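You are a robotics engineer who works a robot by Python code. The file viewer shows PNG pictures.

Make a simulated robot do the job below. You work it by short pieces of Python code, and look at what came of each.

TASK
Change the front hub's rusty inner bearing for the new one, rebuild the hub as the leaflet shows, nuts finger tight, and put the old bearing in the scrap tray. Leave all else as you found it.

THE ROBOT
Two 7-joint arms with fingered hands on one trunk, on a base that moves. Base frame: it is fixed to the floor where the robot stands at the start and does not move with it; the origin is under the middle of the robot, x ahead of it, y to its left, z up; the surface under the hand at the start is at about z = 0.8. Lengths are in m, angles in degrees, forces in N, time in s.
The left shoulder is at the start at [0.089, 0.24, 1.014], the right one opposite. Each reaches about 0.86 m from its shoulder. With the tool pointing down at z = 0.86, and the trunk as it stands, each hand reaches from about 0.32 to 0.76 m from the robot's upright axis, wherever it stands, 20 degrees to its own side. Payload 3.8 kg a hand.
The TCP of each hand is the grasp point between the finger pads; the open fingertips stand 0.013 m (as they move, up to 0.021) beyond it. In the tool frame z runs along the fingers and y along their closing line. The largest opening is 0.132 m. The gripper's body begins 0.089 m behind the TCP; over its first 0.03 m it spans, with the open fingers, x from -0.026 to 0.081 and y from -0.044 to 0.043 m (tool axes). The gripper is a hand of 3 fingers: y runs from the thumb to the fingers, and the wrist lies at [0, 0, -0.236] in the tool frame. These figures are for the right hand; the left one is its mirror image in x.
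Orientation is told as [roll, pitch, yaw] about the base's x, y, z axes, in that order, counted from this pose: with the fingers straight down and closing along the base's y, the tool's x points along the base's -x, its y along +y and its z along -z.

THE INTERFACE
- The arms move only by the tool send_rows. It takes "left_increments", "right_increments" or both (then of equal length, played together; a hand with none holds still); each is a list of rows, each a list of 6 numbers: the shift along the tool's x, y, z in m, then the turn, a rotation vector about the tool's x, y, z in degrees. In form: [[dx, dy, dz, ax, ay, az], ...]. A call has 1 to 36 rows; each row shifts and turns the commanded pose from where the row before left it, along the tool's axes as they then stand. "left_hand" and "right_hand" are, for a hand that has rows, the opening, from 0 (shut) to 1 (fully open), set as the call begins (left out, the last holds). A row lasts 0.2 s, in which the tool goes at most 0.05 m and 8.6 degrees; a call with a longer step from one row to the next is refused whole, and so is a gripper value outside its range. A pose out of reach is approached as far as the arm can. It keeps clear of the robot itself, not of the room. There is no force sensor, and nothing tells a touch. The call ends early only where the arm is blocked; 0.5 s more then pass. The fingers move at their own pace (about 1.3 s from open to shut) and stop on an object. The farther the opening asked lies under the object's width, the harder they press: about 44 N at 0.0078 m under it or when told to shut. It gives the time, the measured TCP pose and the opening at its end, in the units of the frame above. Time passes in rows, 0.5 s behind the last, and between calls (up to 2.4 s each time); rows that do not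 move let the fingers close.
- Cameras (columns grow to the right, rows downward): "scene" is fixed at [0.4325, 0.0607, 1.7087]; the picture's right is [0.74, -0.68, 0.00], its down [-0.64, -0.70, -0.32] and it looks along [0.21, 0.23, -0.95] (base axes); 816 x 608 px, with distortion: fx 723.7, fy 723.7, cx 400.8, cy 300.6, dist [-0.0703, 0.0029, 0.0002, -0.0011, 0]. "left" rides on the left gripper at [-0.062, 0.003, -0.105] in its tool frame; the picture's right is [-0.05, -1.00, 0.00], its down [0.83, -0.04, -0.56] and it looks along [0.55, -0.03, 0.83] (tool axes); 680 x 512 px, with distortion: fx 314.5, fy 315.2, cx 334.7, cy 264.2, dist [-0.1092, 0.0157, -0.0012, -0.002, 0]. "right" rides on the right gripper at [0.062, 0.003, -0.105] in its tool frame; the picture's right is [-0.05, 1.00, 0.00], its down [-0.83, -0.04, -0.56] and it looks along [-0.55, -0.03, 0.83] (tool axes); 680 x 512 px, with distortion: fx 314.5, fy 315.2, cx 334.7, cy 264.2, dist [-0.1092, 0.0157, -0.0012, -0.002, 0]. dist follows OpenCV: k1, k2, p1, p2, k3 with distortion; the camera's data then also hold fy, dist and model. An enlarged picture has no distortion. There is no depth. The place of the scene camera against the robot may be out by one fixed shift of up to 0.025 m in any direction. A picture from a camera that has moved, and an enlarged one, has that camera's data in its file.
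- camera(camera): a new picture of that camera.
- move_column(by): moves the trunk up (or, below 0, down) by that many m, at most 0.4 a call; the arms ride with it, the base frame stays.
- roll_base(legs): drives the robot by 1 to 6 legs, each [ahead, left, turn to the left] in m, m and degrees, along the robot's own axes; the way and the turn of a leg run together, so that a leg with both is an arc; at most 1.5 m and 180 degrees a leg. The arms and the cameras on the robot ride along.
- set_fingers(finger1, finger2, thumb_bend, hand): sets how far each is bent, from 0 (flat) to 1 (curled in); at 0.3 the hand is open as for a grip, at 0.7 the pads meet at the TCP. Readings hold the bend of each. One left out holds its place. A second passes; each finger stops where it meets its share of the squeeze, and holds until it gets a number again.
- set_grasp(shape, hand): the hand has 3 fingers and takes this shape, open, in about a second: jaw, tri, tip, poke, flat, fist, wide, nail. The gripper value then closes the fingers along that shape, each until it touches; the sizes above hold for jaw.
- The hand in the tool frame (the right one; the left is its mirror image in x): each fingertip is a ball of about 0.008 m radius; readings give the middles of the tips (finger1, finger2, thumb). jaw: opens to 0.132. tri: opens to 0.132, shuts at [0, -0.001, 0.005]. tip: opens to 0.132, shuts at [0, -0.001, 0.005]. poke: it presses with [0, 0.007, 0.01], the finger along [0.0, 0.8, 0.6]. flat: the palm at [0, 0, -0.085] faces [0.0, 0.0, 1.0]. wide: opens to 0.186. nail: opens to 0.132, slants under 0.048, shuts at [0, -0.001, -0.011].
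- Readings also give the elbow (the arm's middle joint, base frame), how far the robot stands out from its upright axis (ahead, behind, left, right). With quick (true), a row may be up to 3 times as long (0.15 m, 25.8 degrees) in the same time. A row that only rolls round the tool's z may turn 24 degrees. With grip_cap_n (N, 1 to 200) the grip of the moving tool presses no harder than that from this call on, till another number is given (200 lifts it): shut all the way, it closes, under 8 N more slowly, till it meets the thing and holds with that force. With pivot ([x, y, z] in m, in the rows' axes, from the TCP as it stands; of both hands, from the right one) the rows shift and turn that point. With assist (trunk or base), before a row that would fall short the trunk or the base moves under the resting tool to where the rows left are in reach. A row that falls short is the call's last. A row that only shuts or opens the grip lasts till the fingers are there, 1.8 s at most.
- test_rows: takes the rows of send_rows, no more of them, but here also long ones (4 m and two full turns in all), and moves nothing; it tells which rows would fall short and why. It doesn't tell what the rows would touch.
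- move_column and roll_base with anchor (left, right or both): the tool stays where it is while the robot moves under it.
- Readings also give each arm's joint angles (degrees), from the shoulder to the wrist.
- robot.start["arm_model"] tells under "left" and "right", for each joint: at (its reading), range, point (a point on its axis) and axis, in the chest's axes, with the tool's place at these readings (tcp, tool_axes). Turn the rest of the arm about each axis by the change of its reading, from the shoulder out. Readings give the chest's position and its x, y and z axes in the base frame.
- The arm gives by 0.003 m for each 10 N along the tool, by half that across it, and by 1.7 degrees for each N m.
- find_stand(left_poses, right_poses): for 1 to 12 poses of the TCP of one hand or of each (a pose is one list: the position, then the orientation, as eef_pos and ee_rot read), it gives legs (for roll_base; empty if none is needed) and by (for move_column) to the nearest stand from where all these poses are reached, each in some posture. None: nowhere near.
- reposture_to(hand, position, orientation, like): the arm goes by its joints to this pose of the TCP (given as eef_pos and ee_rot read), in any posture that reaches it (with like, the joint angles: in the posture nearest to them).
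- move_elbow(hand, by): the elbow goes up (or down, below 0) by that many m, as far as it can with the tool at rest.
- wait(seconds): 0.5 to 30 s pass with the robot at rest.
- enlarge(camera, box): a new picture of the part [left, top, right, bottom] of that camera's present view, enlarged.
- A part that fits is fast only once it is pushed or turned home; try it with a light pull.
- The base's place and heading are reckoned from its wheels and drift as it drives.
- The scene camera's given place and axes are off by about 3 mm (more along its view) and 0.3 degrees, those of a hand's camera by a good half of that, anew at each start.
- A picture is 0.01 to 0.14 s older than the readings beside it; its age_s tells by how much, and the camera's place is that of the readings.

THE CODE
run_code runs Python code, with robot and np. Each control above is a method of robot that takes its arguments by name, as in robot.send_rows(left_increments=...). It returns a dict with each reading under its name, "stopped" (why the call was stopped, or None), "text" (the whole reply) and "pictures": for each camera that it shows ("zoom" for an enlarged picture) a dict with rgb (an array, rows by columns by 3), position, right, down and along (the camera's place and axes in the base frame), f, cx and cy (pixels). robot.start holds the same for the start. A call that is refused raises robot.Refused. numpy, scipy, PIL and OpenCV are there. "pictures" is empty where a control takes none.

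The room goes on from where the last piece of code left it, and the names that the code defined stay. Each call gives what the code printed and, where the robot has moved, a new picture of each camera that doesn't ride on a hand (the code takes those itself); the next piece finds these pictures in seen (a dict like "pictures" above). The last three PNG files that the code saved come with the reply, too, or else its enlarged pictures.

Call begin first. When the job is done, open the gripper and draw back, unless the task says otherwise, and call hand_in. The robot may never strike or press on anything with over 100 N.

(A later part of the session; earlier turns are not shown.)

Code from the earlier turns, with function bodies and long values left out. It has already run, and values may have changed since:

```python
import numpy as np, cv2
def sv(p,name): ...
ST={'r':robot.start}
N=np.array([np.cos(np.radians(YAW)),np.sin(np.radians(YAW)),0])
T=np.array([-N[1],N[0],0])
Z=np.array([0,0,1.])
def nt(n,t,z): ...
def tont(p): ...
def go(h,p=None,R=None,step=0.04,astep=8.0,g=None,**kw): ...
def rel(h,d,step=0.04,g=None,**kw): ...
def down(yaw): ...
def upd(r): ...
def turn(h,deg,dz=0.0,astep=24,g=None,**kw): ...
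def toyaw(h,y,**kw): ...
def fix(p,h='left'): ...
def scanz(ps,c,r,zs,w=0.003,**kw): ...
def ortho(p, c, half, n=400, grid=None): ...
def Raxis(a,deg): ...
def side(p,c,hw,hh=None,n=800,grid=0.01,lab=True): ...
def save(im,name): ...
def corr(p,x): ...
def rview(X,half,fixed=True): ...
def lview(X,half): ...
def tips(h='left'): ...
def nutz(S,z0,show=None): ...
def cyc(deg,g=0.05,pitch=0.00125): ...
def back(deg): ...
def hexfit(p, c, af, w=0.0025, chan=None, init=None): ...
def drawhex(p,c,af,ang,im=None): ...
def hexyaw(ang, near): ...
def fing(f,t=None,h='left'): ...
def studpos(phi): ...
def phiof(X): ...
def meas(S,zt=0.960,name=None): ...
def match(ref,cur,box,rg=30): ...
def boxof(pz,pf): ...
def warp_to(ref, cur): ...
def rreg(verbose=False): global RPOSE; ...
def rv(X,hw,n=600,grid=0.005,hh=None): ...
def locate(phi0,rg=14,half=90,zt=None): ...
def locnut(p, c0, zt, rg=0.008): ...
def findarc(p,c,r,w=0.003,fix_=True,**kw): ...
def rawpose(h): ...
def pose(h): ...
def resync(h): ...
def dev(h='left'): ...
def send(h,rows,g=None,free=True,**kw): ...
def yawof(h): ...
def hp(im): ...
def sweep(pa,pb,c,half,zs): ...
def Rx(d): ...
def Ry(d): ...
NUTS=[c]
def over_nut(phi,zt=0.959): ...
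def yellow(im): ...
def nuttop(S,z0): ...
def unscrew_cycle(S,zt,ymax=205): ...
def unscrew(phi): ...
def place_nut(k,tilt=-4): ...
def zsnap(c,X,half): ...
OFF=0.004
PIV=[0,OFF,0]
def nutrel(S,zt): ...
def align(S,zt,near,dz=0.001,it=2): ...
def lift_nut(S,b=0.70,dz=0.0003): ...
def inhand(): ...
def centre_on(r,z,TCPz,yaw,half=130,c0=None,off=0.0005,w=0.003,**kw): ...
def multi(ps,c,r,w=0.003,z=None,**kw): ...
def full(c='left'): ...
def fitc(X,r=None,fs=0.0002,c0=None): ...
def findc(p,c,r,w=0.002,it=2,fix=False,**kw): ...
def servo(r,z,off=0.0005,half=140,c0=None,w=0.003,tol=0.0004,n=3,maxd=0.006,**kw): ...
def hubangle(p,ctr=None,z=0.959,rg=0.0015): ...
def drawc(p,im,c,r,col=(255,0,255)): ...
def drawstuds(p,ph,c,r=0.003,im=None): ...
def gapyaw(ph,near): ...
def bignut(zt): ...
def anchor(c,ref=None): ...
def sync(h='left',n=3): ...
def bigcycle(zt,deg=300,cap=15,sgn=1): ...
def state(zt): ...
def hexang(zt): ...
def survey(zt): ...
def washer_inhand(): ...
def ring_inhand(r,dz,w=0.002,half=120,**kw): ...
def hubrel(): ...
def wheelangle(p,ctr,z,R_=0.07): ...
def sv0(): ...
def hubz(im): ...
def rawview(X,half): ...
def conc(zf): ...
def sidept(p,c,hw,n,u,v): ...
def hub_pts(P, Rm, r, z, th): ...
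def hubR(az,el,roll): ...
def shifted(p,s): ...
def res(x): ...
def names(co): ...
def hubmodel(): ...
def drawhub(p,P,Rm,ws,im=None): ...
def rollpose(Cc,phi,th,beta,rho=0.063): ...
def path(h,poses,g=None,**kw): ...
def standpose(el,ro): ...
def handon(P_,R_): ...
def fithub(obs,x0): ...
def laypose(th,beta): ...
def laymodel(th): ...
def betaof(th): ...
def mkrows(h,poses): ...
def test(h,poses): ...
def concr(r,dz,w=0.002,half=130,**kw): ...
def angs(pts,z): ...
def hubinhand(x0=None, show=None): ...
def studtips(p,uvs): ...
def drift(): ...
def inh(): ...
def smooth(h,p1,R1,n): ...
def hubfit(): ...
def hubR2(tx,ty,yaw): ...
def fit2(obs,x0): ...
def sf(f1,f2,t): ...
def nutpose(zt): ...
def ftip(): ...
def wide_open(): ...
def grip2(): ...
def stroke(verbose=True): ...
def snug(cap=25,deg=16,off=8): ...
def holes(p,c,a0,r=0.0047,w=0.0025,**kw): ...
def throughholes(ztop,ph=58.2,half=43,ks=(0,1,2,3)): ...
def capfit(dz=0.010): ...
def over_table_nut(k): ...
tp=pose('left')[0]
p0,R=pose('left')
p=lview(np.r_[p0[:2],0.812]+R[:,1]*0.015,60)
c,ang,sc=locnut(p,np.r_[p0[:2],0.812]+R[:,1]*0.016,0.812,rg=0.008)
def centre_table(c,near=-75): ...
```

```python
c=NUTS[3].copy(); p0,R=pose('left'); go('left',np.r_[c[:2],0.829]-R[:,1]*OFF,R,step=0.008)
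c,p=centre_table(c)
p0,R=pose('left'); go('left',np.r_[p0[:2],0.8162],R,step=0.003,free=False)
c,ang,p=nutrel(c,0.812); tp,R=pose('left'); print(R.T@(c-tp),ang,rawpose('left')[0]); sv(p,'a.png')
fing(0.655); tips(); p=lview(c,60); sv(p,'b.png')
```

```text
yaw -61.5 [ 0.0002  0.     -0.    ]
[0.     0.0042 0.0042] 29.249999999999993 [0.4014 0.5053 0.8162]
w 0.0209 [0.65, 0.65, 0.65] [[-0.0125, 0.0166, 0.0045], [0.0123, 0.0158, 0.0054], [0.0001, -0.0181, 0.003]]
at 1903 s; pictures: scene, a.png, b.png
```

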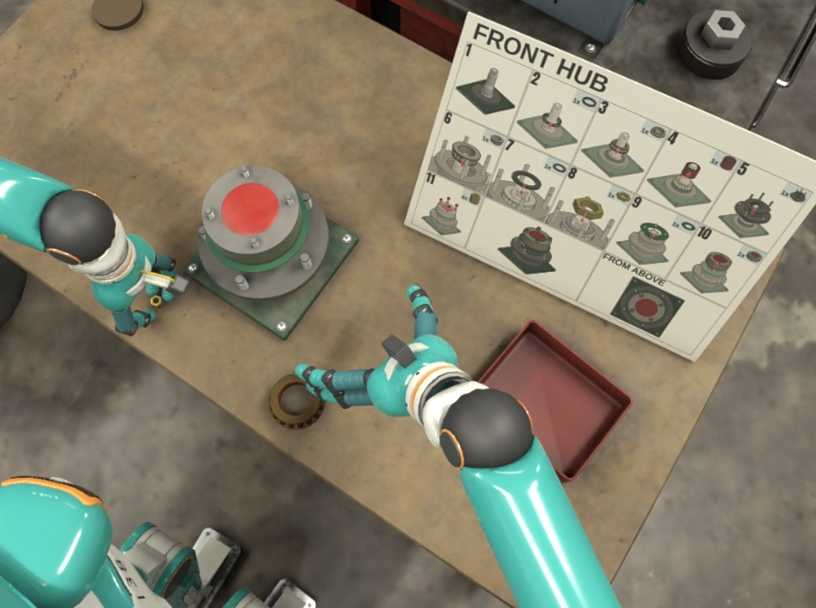

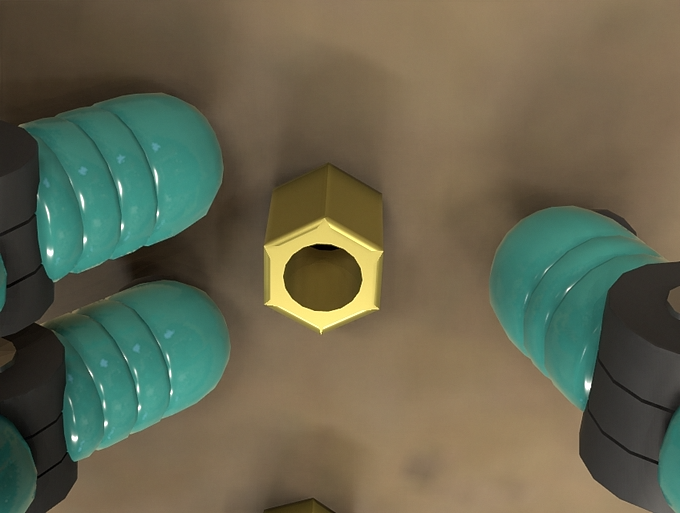

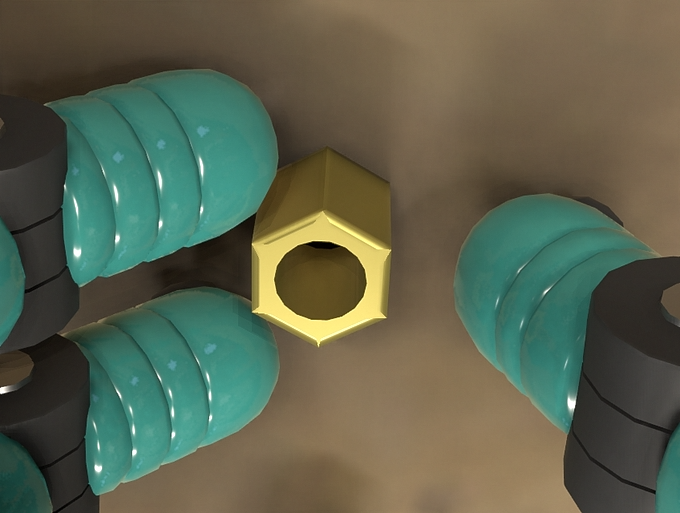

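```python
sf(0.665,0.665,0.69); tips(); p=lview(c,60); sv(p,'a.png')
sf(0.69,0.69,0.70); tips(); p=lview(c,60); sv(p,'b.png')
```

```text
w 0.0128 [0.66, 0.66, 0.69] [[-0.0119, 0.0145, 0.0054], [0.0121, 0.0146, 0.0046], [0.0, -0.011, 0.0043]]
w 0.0068 [0.69, 0.7, 0.7] [[-0.0121, 0.0093, 0.006], [0.0115, 0.0099, 0.0046], [-0.0006, -0.0096, 0.0053]]
at 1905 s; pictures: scene, a.png, b.png
```

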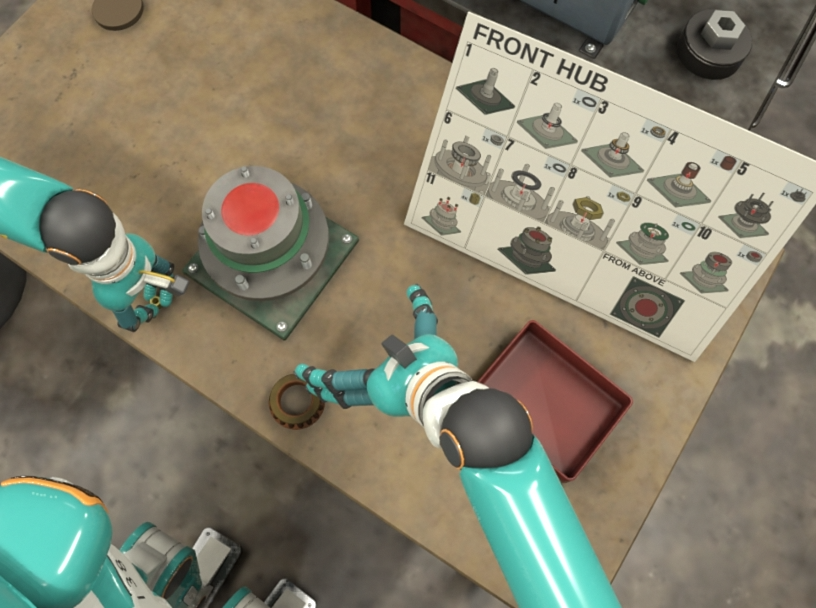

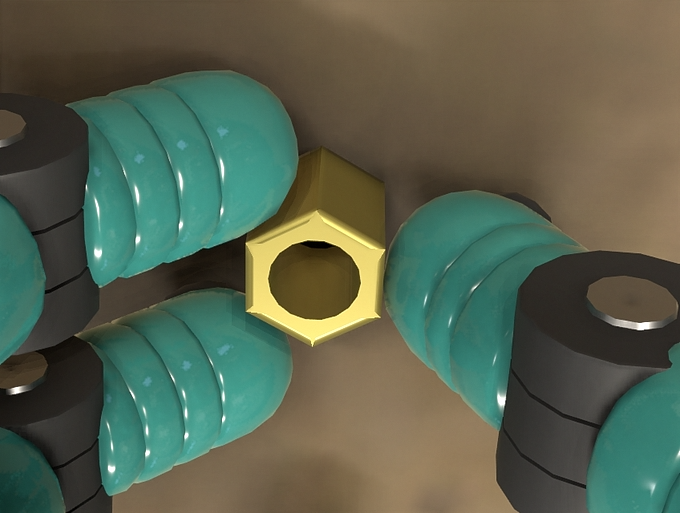

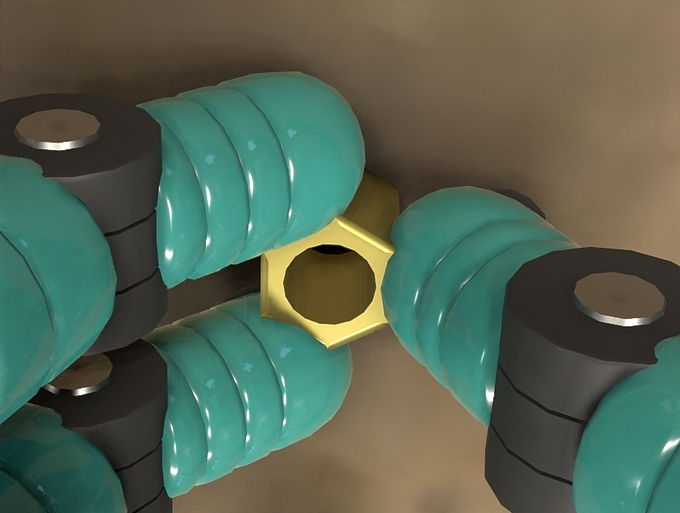

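```python
send('left',[[0,0,-0.001,0,0,0]]*14,free=False); tips()
o,sc,p=inhand(); print(o,sc); sv(p,'b.png')
```

```text
w 0.0068 [0.69, 0.7, 0.7] [[-0.0121, 0.0093, 0.006], [0.0115, 0.0099, 0.0046], [-0.0001, -0.01, 0.0039]]
[-0.0021  0.0036  0.    ] 0.18261865
at 1908 s; pictures: scene, b.png
```

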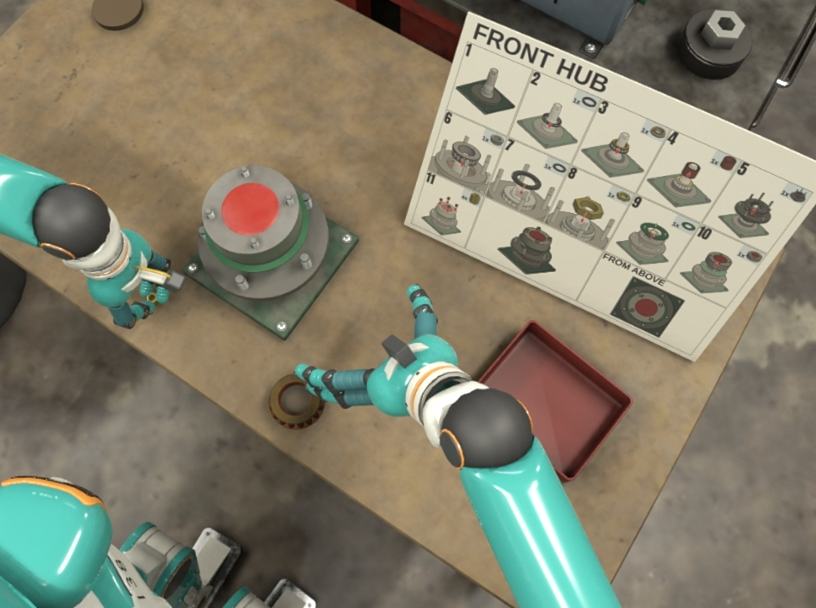

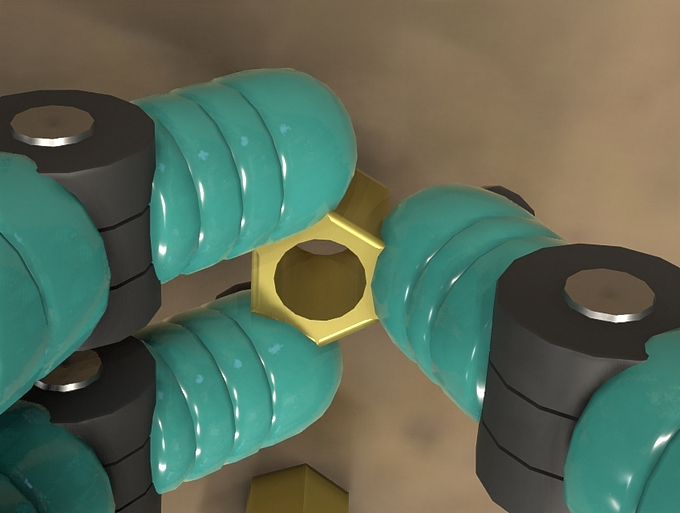

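```python
p0,R=pose('left')
smooth('left',p0+Z*0.012,R,3); smooth('left',p0,R,3)
turn('left',-15,astep=8,pivot=PIV,free=False); tips()
o,sc,p=inhand(); print(o,sc); sv(p,'b.png')
```

```text
w 0.0068 [0.69, 0.7, 0.7] [[-0.0121, 0.0093, 0.006], [0.0115, 0.0099, 0.0046], [-0.0001, -0.01, 0.0039]]
[-0.0019  0.004   0.    ] 0.15409076
at 1910 s; pictures: scene, b.png
```

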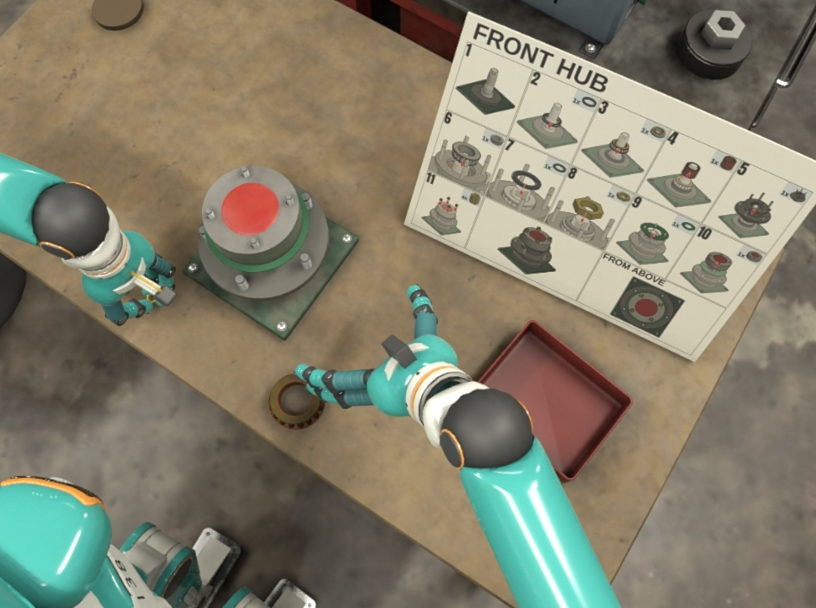

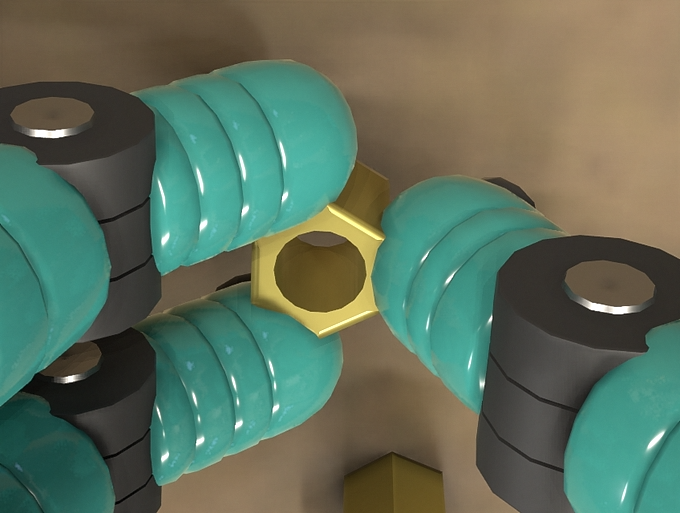

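```python
p0,R=pose('left'); print(yawof('left'))
Rp=down(-76)
smooth('left',np.r_[p0[:2],1.0],Rp,14)
S=studpos(58.2)
smooth('left',np.r_[S[:2],0.992]-Rp[:,1]*OFF,Rp,14); tips(); print(dev())
o,sc,p=inhand(); print(o,sc); sv(p,'b.png')
p=full('left'); sv(p,'c.png')
im=rv(S+Z*0.012,0.03); save(im,'a.png')
```

```text
-76.4750171086552
w 0.0067 [0.69, 0.7, 0.7] [[-0.0121, 0.0093, 0.006], [0.0115, 0.0099, 0.0046], [-0.0011, -0.0092, 0.0042]]
[ 0.0001 -0.0003  0.0001]
[-0.0018  0.0041  0.    ] 0.2124644
at 1917 s; pictures: scene, b.png, c.png, a.png
```

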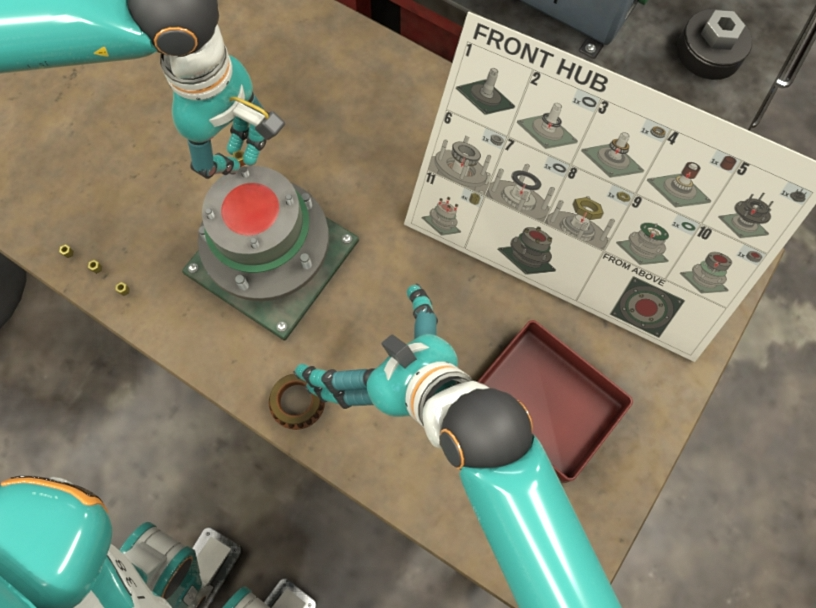

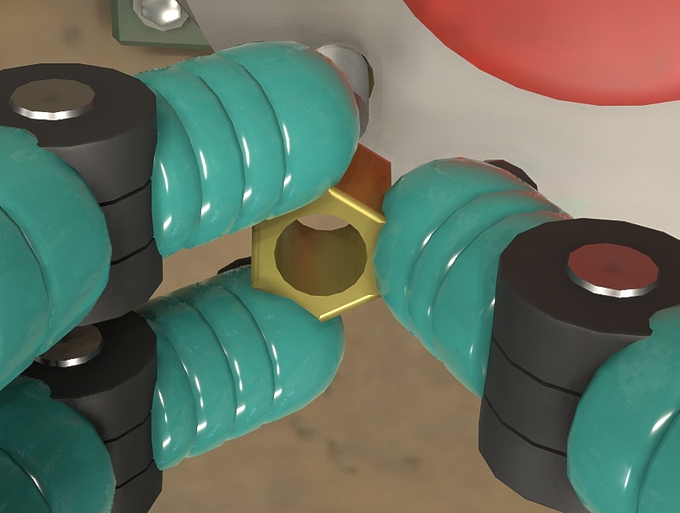

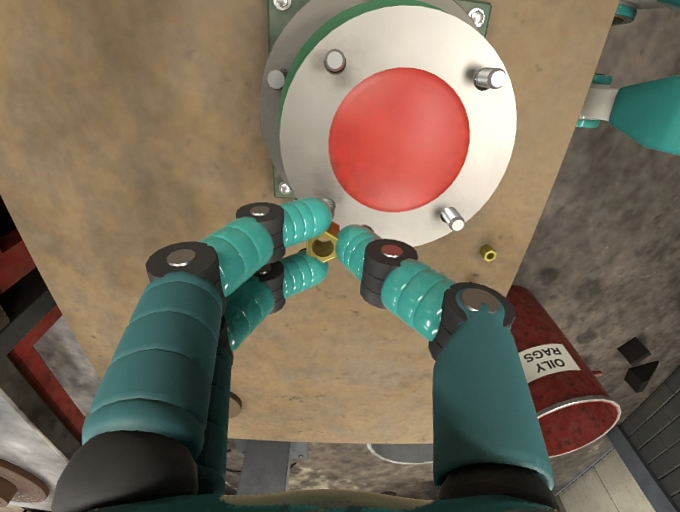

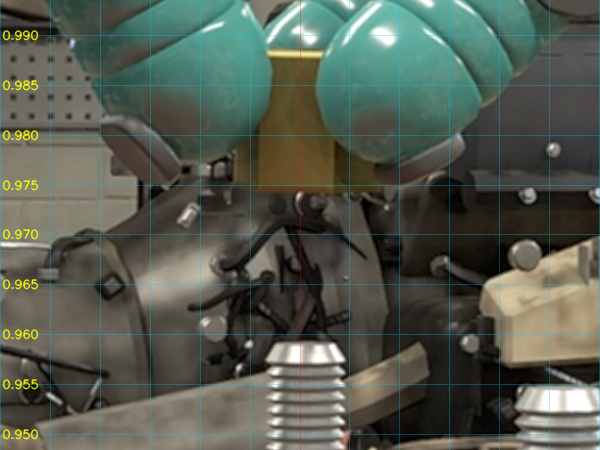

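```python
ims=[]
for ph in [58.2,148.2,238.2,328.2]:
    Sx=studpos(ph); p=lview(Sx,60); im=ortho(p,Sx,0.012,300).copy()
    cv2.circle(im,(150,150),int(0.004/0.024*300),(255,0,0),1); cv2.circle(im,(150,150),int(0.003/0.024*300),(0,255,0),1); ims.append(im)
tp,R=pose('left'); X=np.r_[S[:2],0.9885]; p=lview(X,60); im=ortho(p,X,0.012,300).copy(); cv2.circle(im,(150,150),int(0.0043/0.024*300),(255,0,0),1); ims.append(im)
X=np.r_[S[:2],0.9743]; im=ortho(p,X,0.012,300).copy(); cv2.circle(im,(150,150),int(0.0043/0.024*300),(255,0,0),1);cv2.circle(im,(150,150),int(0.0075/0.024*300),(0,0,255),1); ims.append(im)
save(np.vstack([np.hstack(ims[:3]),np.hstack(ims[3:])]),'a.png')
```

```text
at 1917 s; pictures: a.png
```

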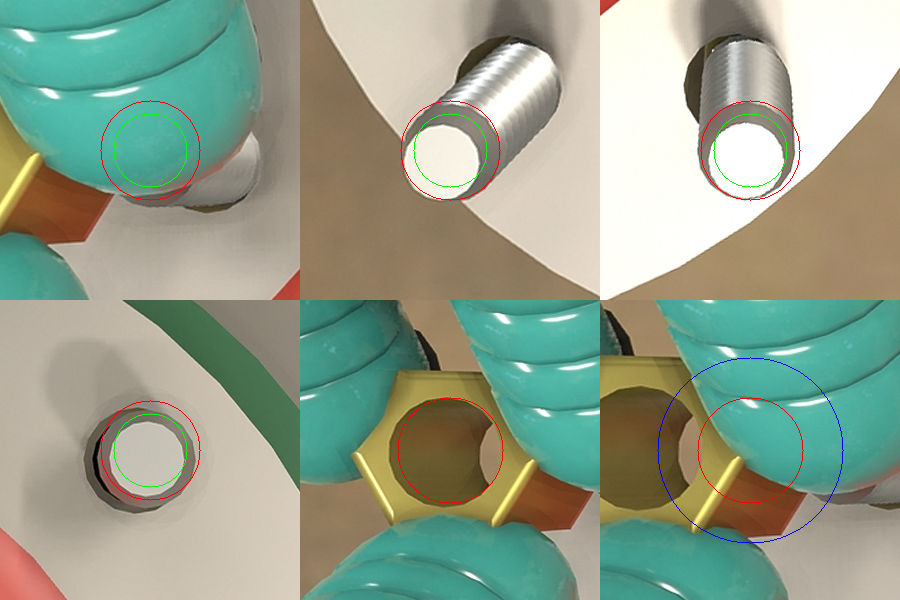

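```python
rel('left',-0.0004*N-0.0007*T-0.012*Z,step=0.004,free=False); print(pose('left')[0],dev())
def both(S,name='a.png',zc=0.960,zl=None):
    a=rv(np.r_[S[:2],zc],0.022,500,0.005,0.022)
    tp=pose('left')[0]; X=np.r_[S[:2],tp[2]-0.0035 if zl is None else zl]; p=lview(X,60); b=ortho(p,X,0.02,500).copy(); cv2.circle(b,(250,250),int(0.0043/0.04*500),(255,0,0),1)
    im=np.hstack([a,b]); save(im,name); return im
both(S);
```

```text
[0.5762 0.4942 0.98  ] [0.0004 0.0017 0.0001]
at 1918 s; pictures: scene, a.png
```

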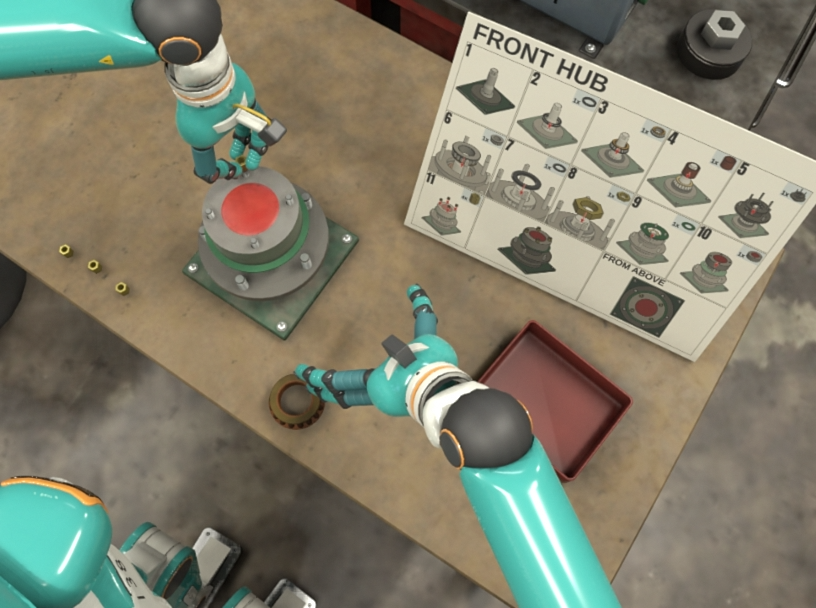

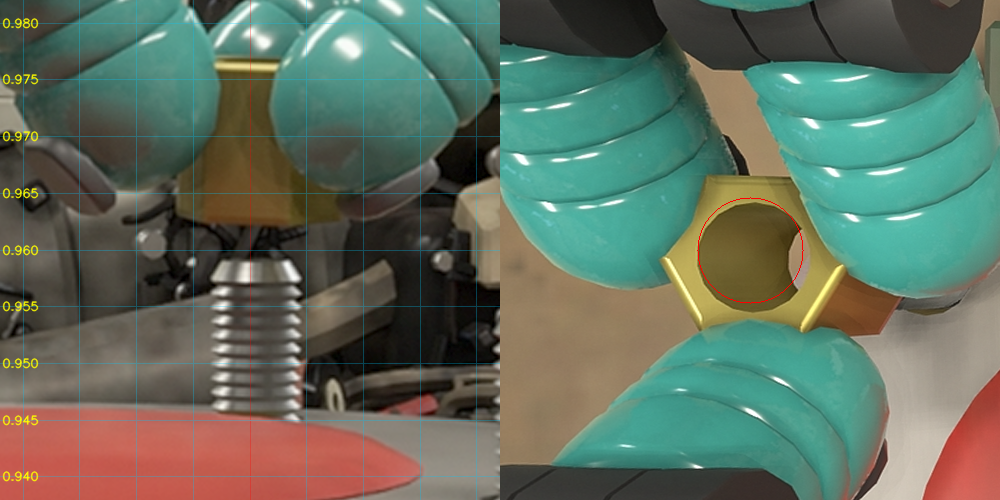

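```python
rel('left',-0.009*Z,step=0.001,free=False); print(pose('left')[0],dev()); tips(); both(S);
```

```text
[0.5762 0.4942 0.971 ] [ 0.0013  0.0009 -0.0011]
w 0.0067 [0.69, 0.7, 0.7] [[-0.0121, 0.0093, 0.006], [0.0115, 0.0099, 0.0046], [-0.0011, -0.0092, 0.0042]]
at 1920 s; pictures: scene, a.png
```

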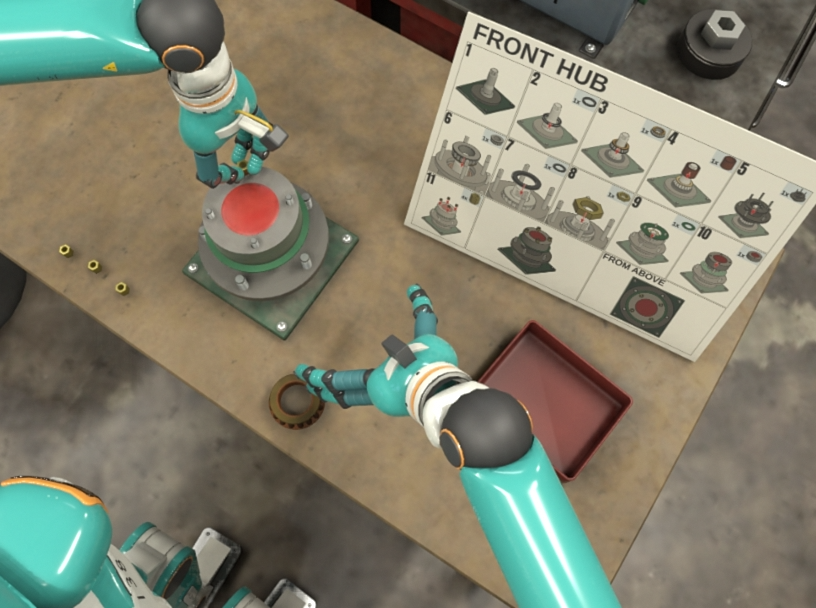

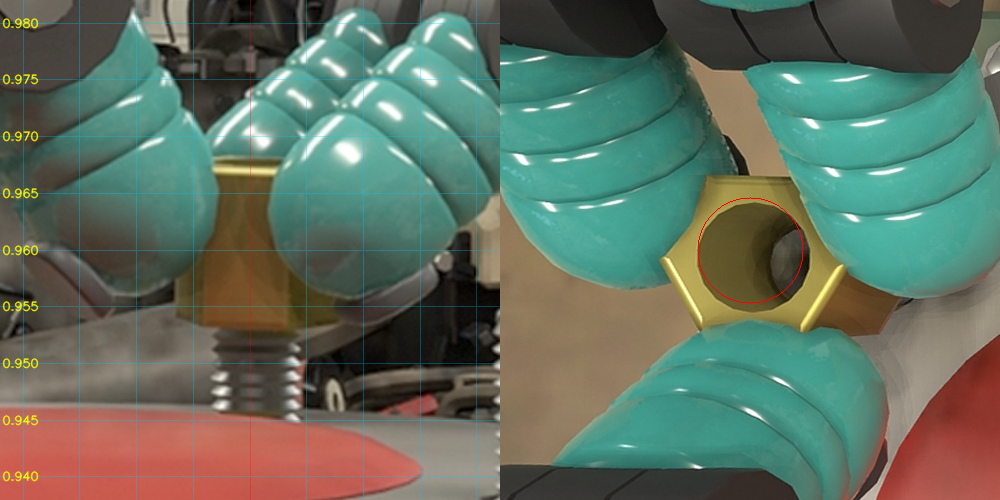

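```python
rel('left',-0.0035*Z,step=0.001,free=False); tips(); a=both(S)
fing(0.61); tips(); b=both(S,zl=0.963); save(np.vstack([a,b]),'a.png'); print(nuttop(S,0.963)[0])
```

```text
w 0.0067 [0.69, 0.7, 0.7] [[-0.0121, 0.0093, 0.006], [0.0115, 0.0099, 0.0046], [-0.0011, -0.0092, 0.0042]]
w 0.0337 [0.61, 0.61, 0.61] [[-0.012, 0.0221, 0.0048], [0.0122, 0.0225, 0.005], [0.0004, -0.024, 0.0043]]
0.9618172413793102
at 1922 s; pictures: scene, a.png
```

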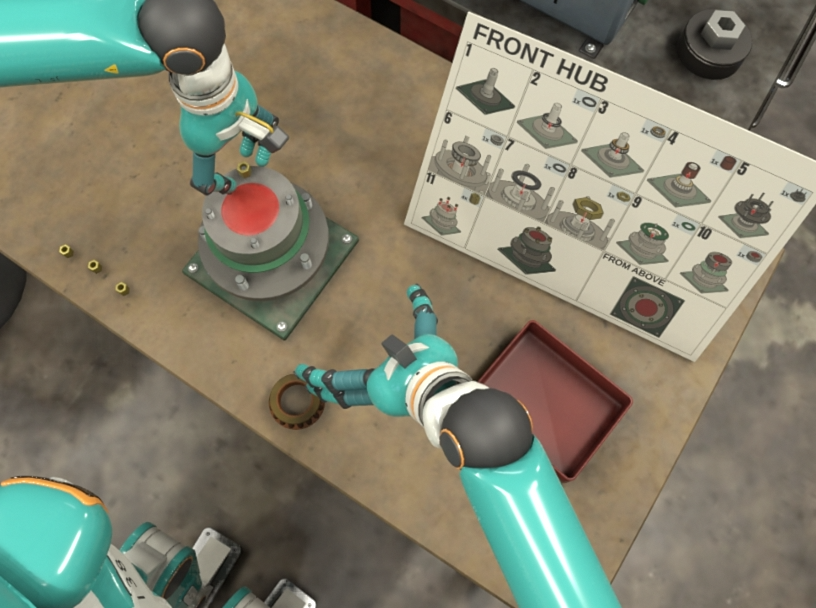

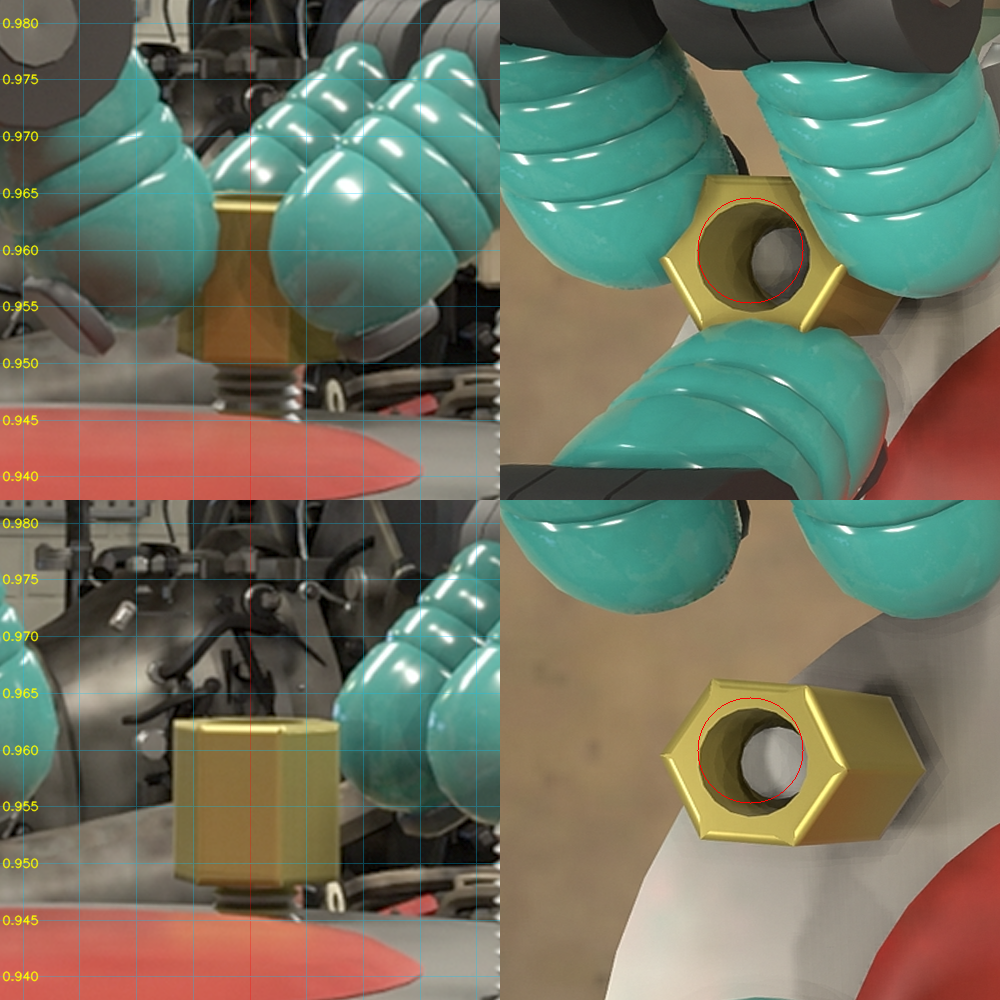

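```python
def pick_nut(k):
    p0,R=pose('left'); go('left',np.r_[p0[:2],1.0],R,step=0.015)
    c,p=over_table_nut(k)
    p0,R=pose('left'); go('left',np.r_[p0[:2],0.8160],R,step=0.003,free=False)
    for it in range(3):
        c,ang,p=nutrel(c,0.812); tp,R=pose('left'); e=(c-tp-R[:,1]*OFF)*[1,1,0]
        if np.linalg.norm(e)<0.0004: break
        rel('left',e,free=False)
    print(R.T@(c-tp),ang)
    fing(0.655); sf(0.665,0.665,0.69); a=lview(c,60)['rgb']; sf(0.69,0.69,0.70); tips()
    send('left',[[0,0,-0.001,0,0,0]]*14,free=False); tips()
    o,sc,p=inhand(); print(o,sc); save(np.hstack([a,p['rgb']]),'b.png')
pick_nut(2)
```

```text
[0.5095 0.4383 0.812 ] 18.75 0.5210609
yaw -71.25 [-0.0003 -0.0001 -0.    ]
Traceback (most recent call last):
  File "code230", line 13, in <module>
    pick_nut(2)
    ~~~~~~~~^^^
  File "code230", line 6, in pick_nut
    c,ang,p=nutrel(c,0.812); tp,R=pose('left'); e=(c-tp-R[:,1]*OFF)*[1,1,0]
            ~~~~~~^^^^^^^^^
  File "code56", line 7, in nutrel
    if sc<0.3: sv(p,'c.png'); raise Exception('nut not found %s'%sc)
                              ^^^^^^^^^^^^^^^^^^^^^^^^^^^^^^^^^^^^^^
Exception: nut not found 0.2914473
at 1930 s; pictures: scene, c.png
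```

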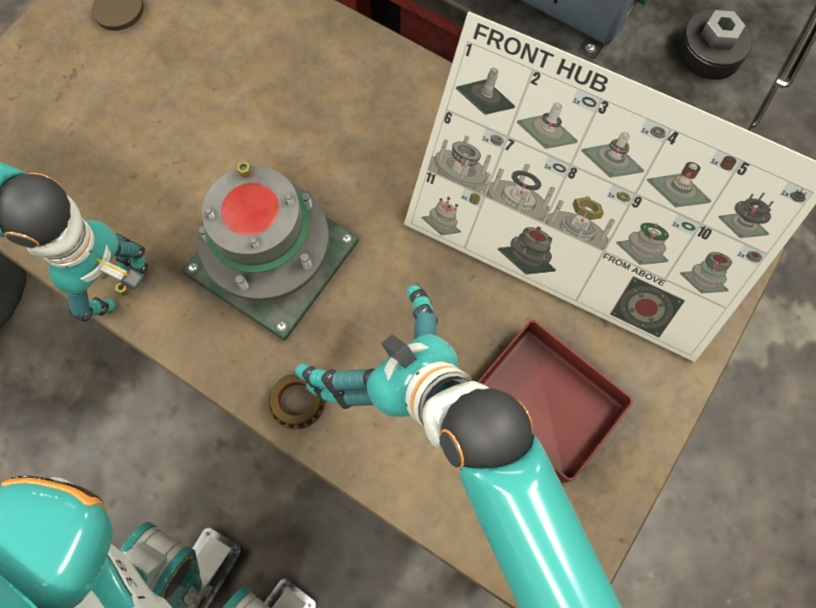

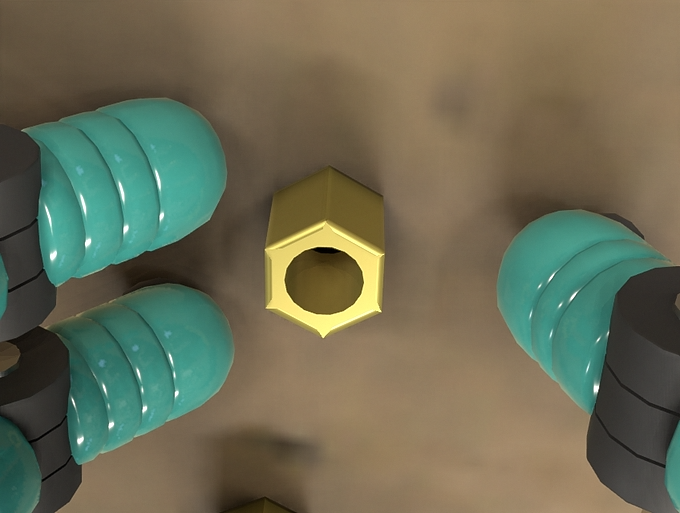

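```python
def nutrel(S,zt):
    p=lview(np.r_[S[:2],zt],70); c,ang,sc=locnut(p,S,zt)
    if sc<0.2: sv(p,'c.png'); raise Exception('nut not found %s'%sc)
    return c,ang,p
def pinch_table(c):
    for it in range(3):
        c,ang,p=nutrel(c,0.812); tp,R=pose('left'); e=(c-tp-R[:,1]*OFF)*[1,1,0]
        if np.linalg.norm(e)<0.0004: break
        assert np.linalg.norm(e)<0.003
        rel('left',e,free=False)
    print(R.T@(c-tp),ang)
    fing(0.655); sf(0.665,0.665,0.69); a=lview(c,60)['rgb']; sf(0.69,0.69,0.70); tips()
    send('left',[[0,0,-0.001,0,0,0]]*14,free=False); tips()
    o,sc,p=inhand(); print(o,sc); save(np.hstack([a,p['rgb']]),'b.png')
def pick_nut(k):
    p0,R=pose('left'); go('left',np.r_[p0[:2],1.0],R,step=0.015)
    c,p=over_table_nut(k)
    p0,R=pose('left'); go('left',np.r_[p0[:2],0.8160],R,step=0.003,free=False)
    pinch_table(c)
pinch_table(nt(0.5095,0.4383,0.812))
```

```text
[-0.0001  0.0042  0.004 ] 18.375
w 0.0069 [0.69, 0.69, 0.7] [[-0.0124, 0.0076, 0.0057], [0.0119, 0.0088, 0.0059], [0.0003, -0.0101, 0.0053]]
w 0.0068 [0.69, 0.69, 0.7] [[-0.0118, 0.0089, 0.0067], [0.0119, 0.0088, 0.0059], [0.0001, -0.0103, 0.0041]]
[-0.0015  0.004  -0.    ] 0.22228044
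at 1937 s; pictures: scene, b.png
```

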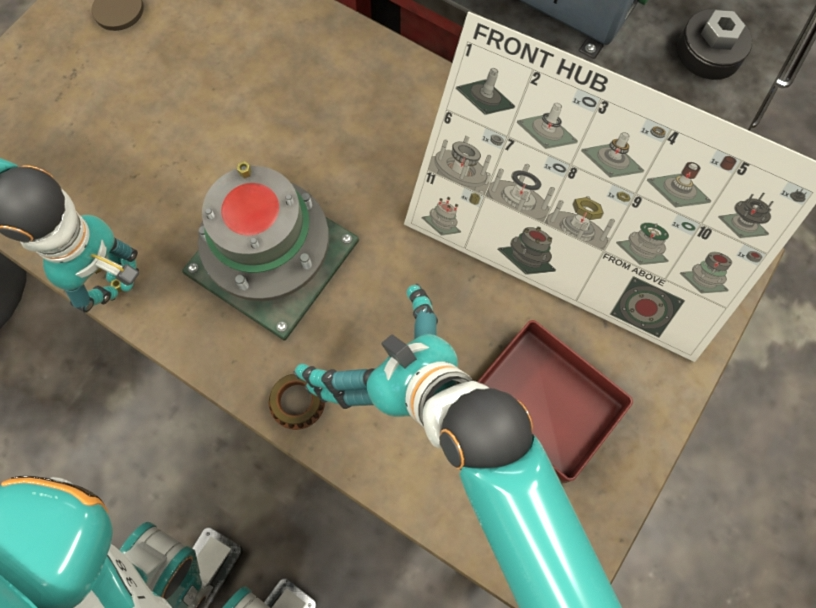

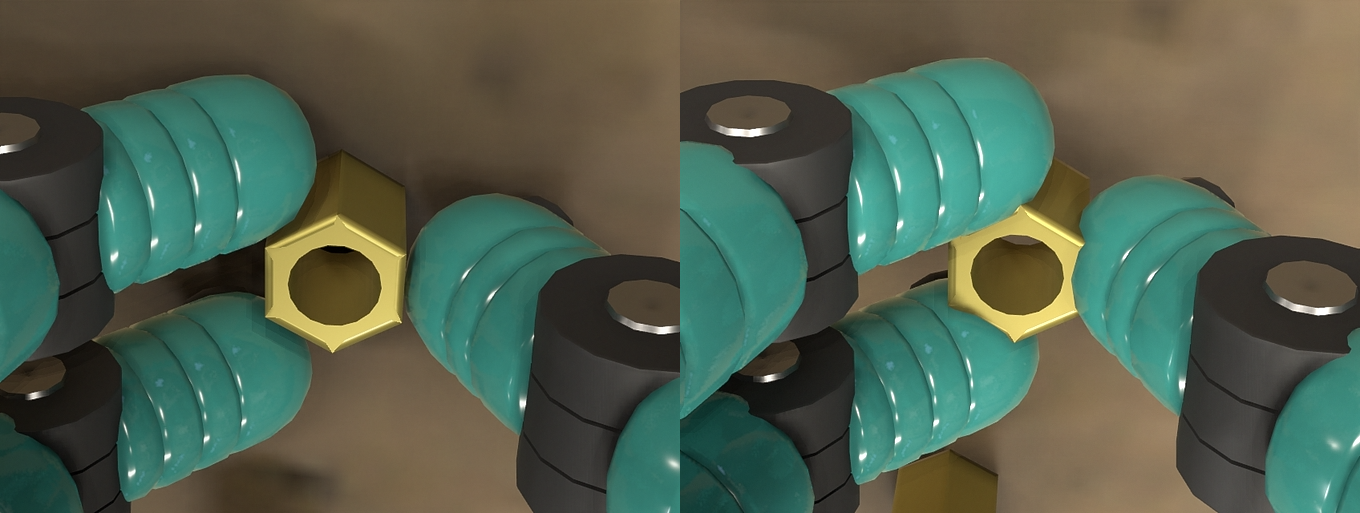

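```python
def carry(phi):
    p0,R=pose('left'); Rp=down(-76)
    smooth('left',np.r_[p0[:2],1.0],Rp,14)
    S=studpos(phi)
    smooth('left',np.r_[S[:2],0.996]-Rp[:,1]*OFF,Rp,14); rel('left',-0.004*Z,step=0.002,free=False); tips(); print(dev())
    return S
def survey(phi):
    S=studpos(phi); offs=[]; ims=[]
    for ph in [58.2,148.2,238.2,328.2]:
        Sx=studpos(ph); p=lview(Sx,60); im=ortho(p,Sx,0.012,300).copy()
        cv2.circle(im,(150,150),int(0.004/0.024*300),(255,0,0),1); cv2.circle(im,(150,150),int(0.003/0.024*300),(0,255,0),1); ims.append(im)
    tp,R=pose('left'); X=np.r_[S[:2],tp[2]-0.0035]; p=lview(X,60); im=ortho(p,X,0.012,300).copy(); cv2.circle(im,(150,150),int(0.0043/0.024*300),(255,0,0),1); ims.append(im)
    X=X-Z*0.0142; im=ortho(p,X,0.012,300).copy(); cv2.circle(im,(150,150),int(0.0043/0.024*300),(255,0,0),1);cv2.circle(im,(150,150),int(0.0075/0.024*300),(0,0,255),1); ims.append(im)
    save(np.vstack([np.hstack(ims[:3]),np.hstack(ims[3:])]),'b.png')
    save(rv(S+Z*0.012,0.03),'a.png')
S=carry(148.2); survey(148.2)
```

```text
w 0.0067 [0.69, 0.69, 0.7] [[-0.0118, 0.0089, 0.0067], [0.0119, 0.0088, 0.0059], [0.0001, -0.0103, 0.0041]]
[-0.001   0.0003  0.0002]
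at 1944 s; pictures: scene, b.png, a.png
```

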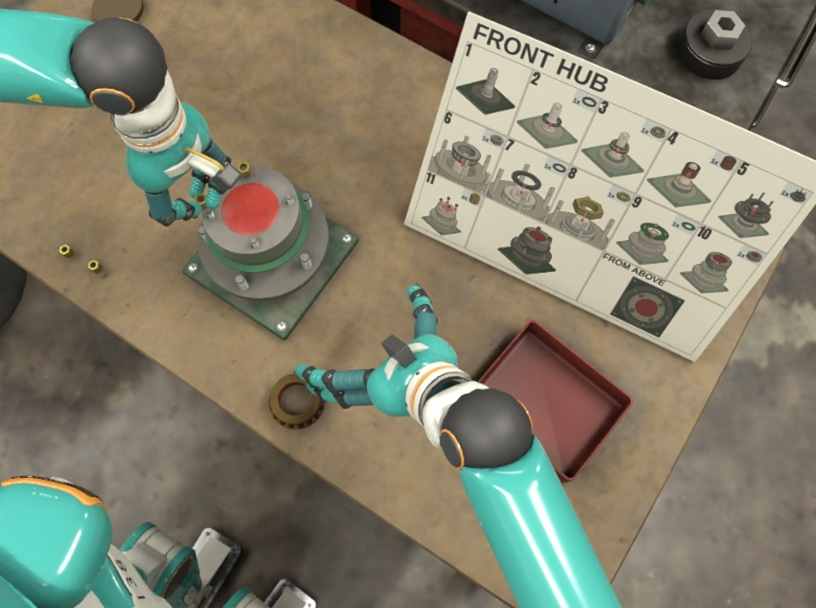

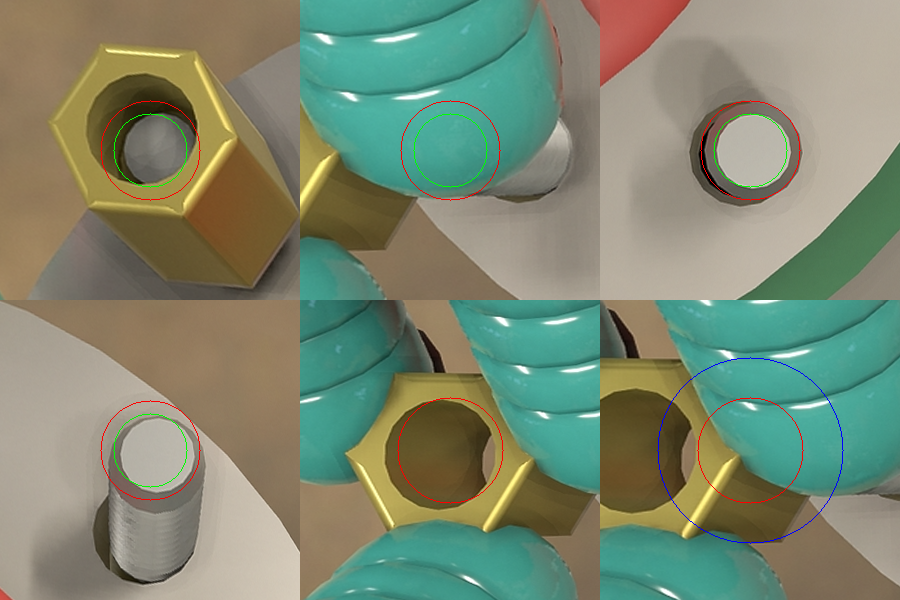

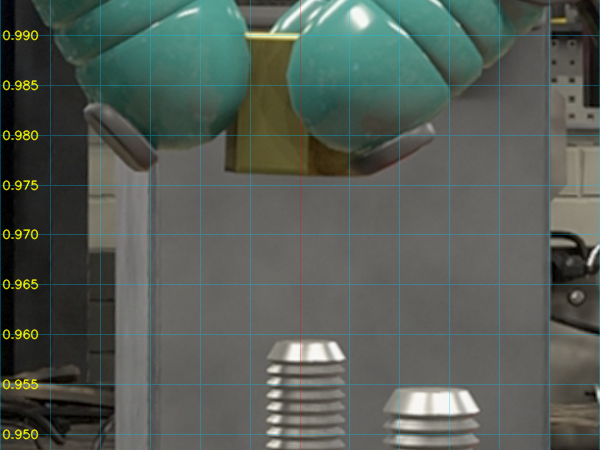

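```python
rel('left',0.0007*N-0.0008*T-0.014*Z,step=0.004,free=False); print(pose('left')[0],dev()); both(S);
```

```text
[0.514  0.4796 0.978 ] [0.0012 0.0009 0.0006]
at 1945 s; pictures: scene, a.png
```

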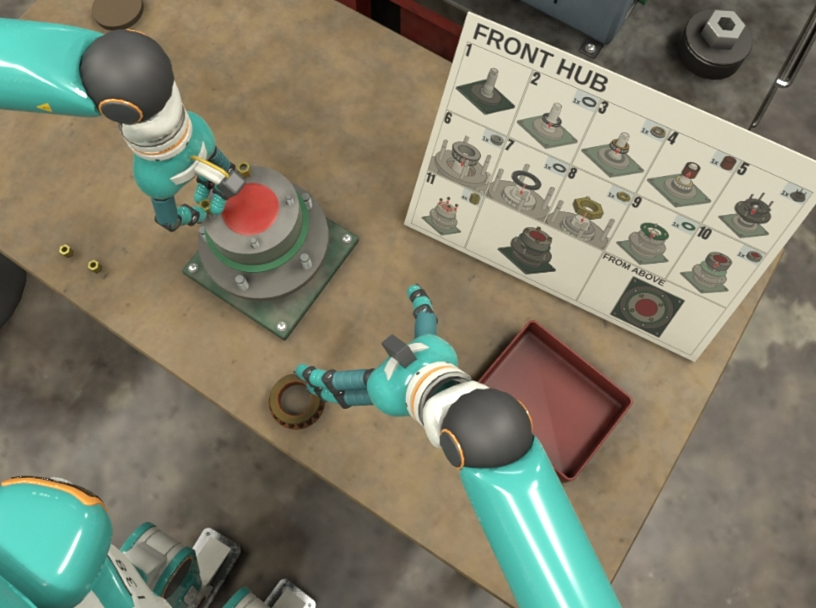

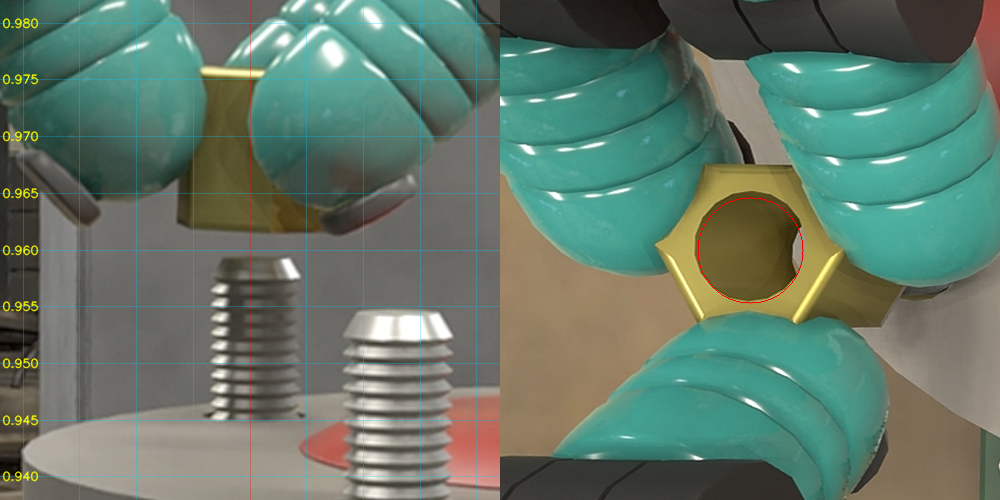

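```python
rel('left',-0.0115*Z,step=0.001,free=False); print(pose('left')[0],dev()); tips(); both(S);
```

```text
[0.514  0.4796 0.9665] [ 0.0003 -0.0003 -0.0011]
w 0.0068 [0.7, 0.69, 0.7] [[-0.0118, 0.0075, 0.006], [0.0119, 0.0088, 0.0059], [0.0001, -0.0103, 0.0041]]
at 1948 s; pictures: scene, a.png
```

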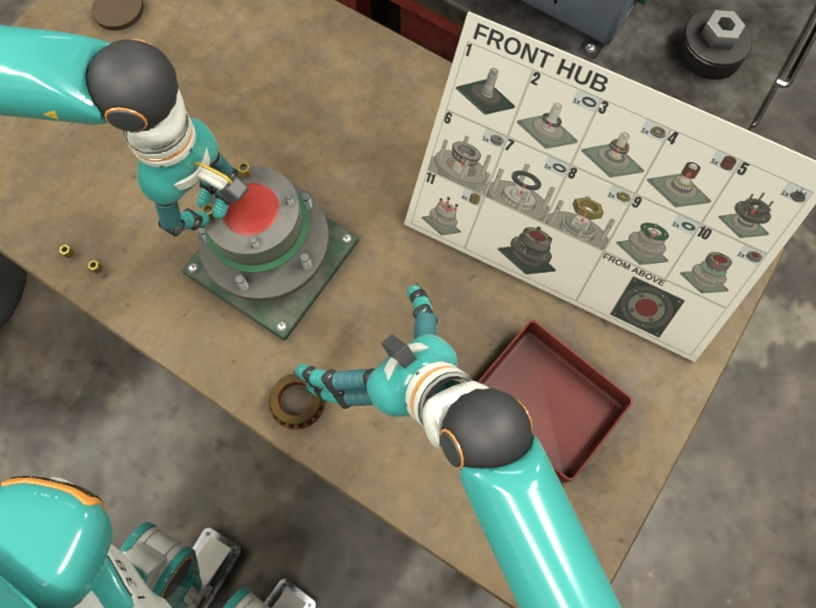

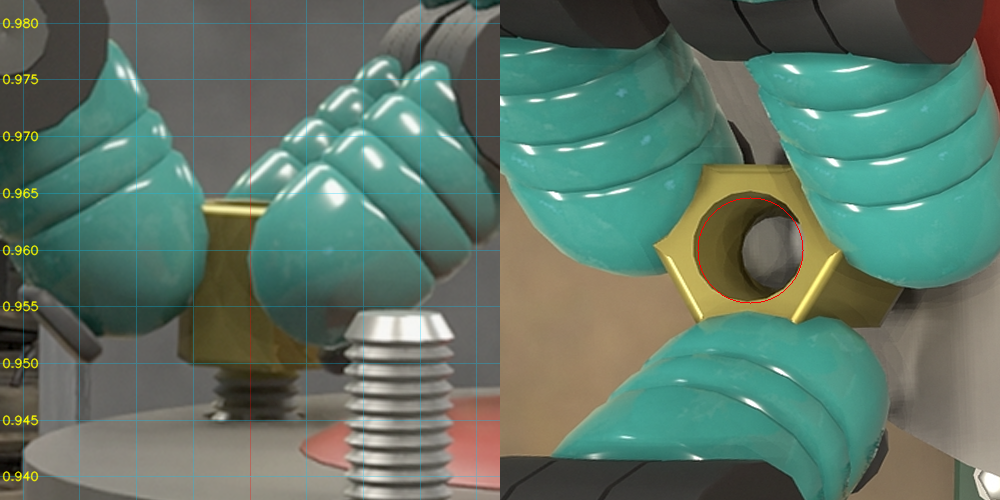

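```python
fing(0.61); tips(); b=both(S,zl=0.963); print(nuttop(S,0.963)[0])
assert ST['r']['left_grip_width']>0.03
pick_nut(1)
```

```text
w 0.034 [0.61, 0.61, 0.6] [[-0.0122, 0.0233, 0.0052], [0.0114, 0.0229, 0.0044], [0.0004, -0.0248, 0.0037]]
0.9619175548589342
[0.5137 0.4908 0.812 ] 16.875 0.49387527
yaw -73.125 [-0.0003  0.0001 -0.    ]
[0.0002 0.0042 0.004 ] 16.5
w 0.0068 [0.69, 0.7, 0.7] [[-0.0121, 0.0089, 0.0063], [0.0121, 0.0101, 0.0049], [-0.0001, -0.0095, 0.0044]]
w 0.0068 [0.69, 0.7, 0.7] [[-0.0121, 0.0089, 0.0063], [0.0121, 0.0101, 0.0049], [-0.0001, -0.0095, 0.0044]]
[-0.0021  0.0042  0.    ] 0.14259498
at 1965 s; pictures: scene, a.png, b.png
```

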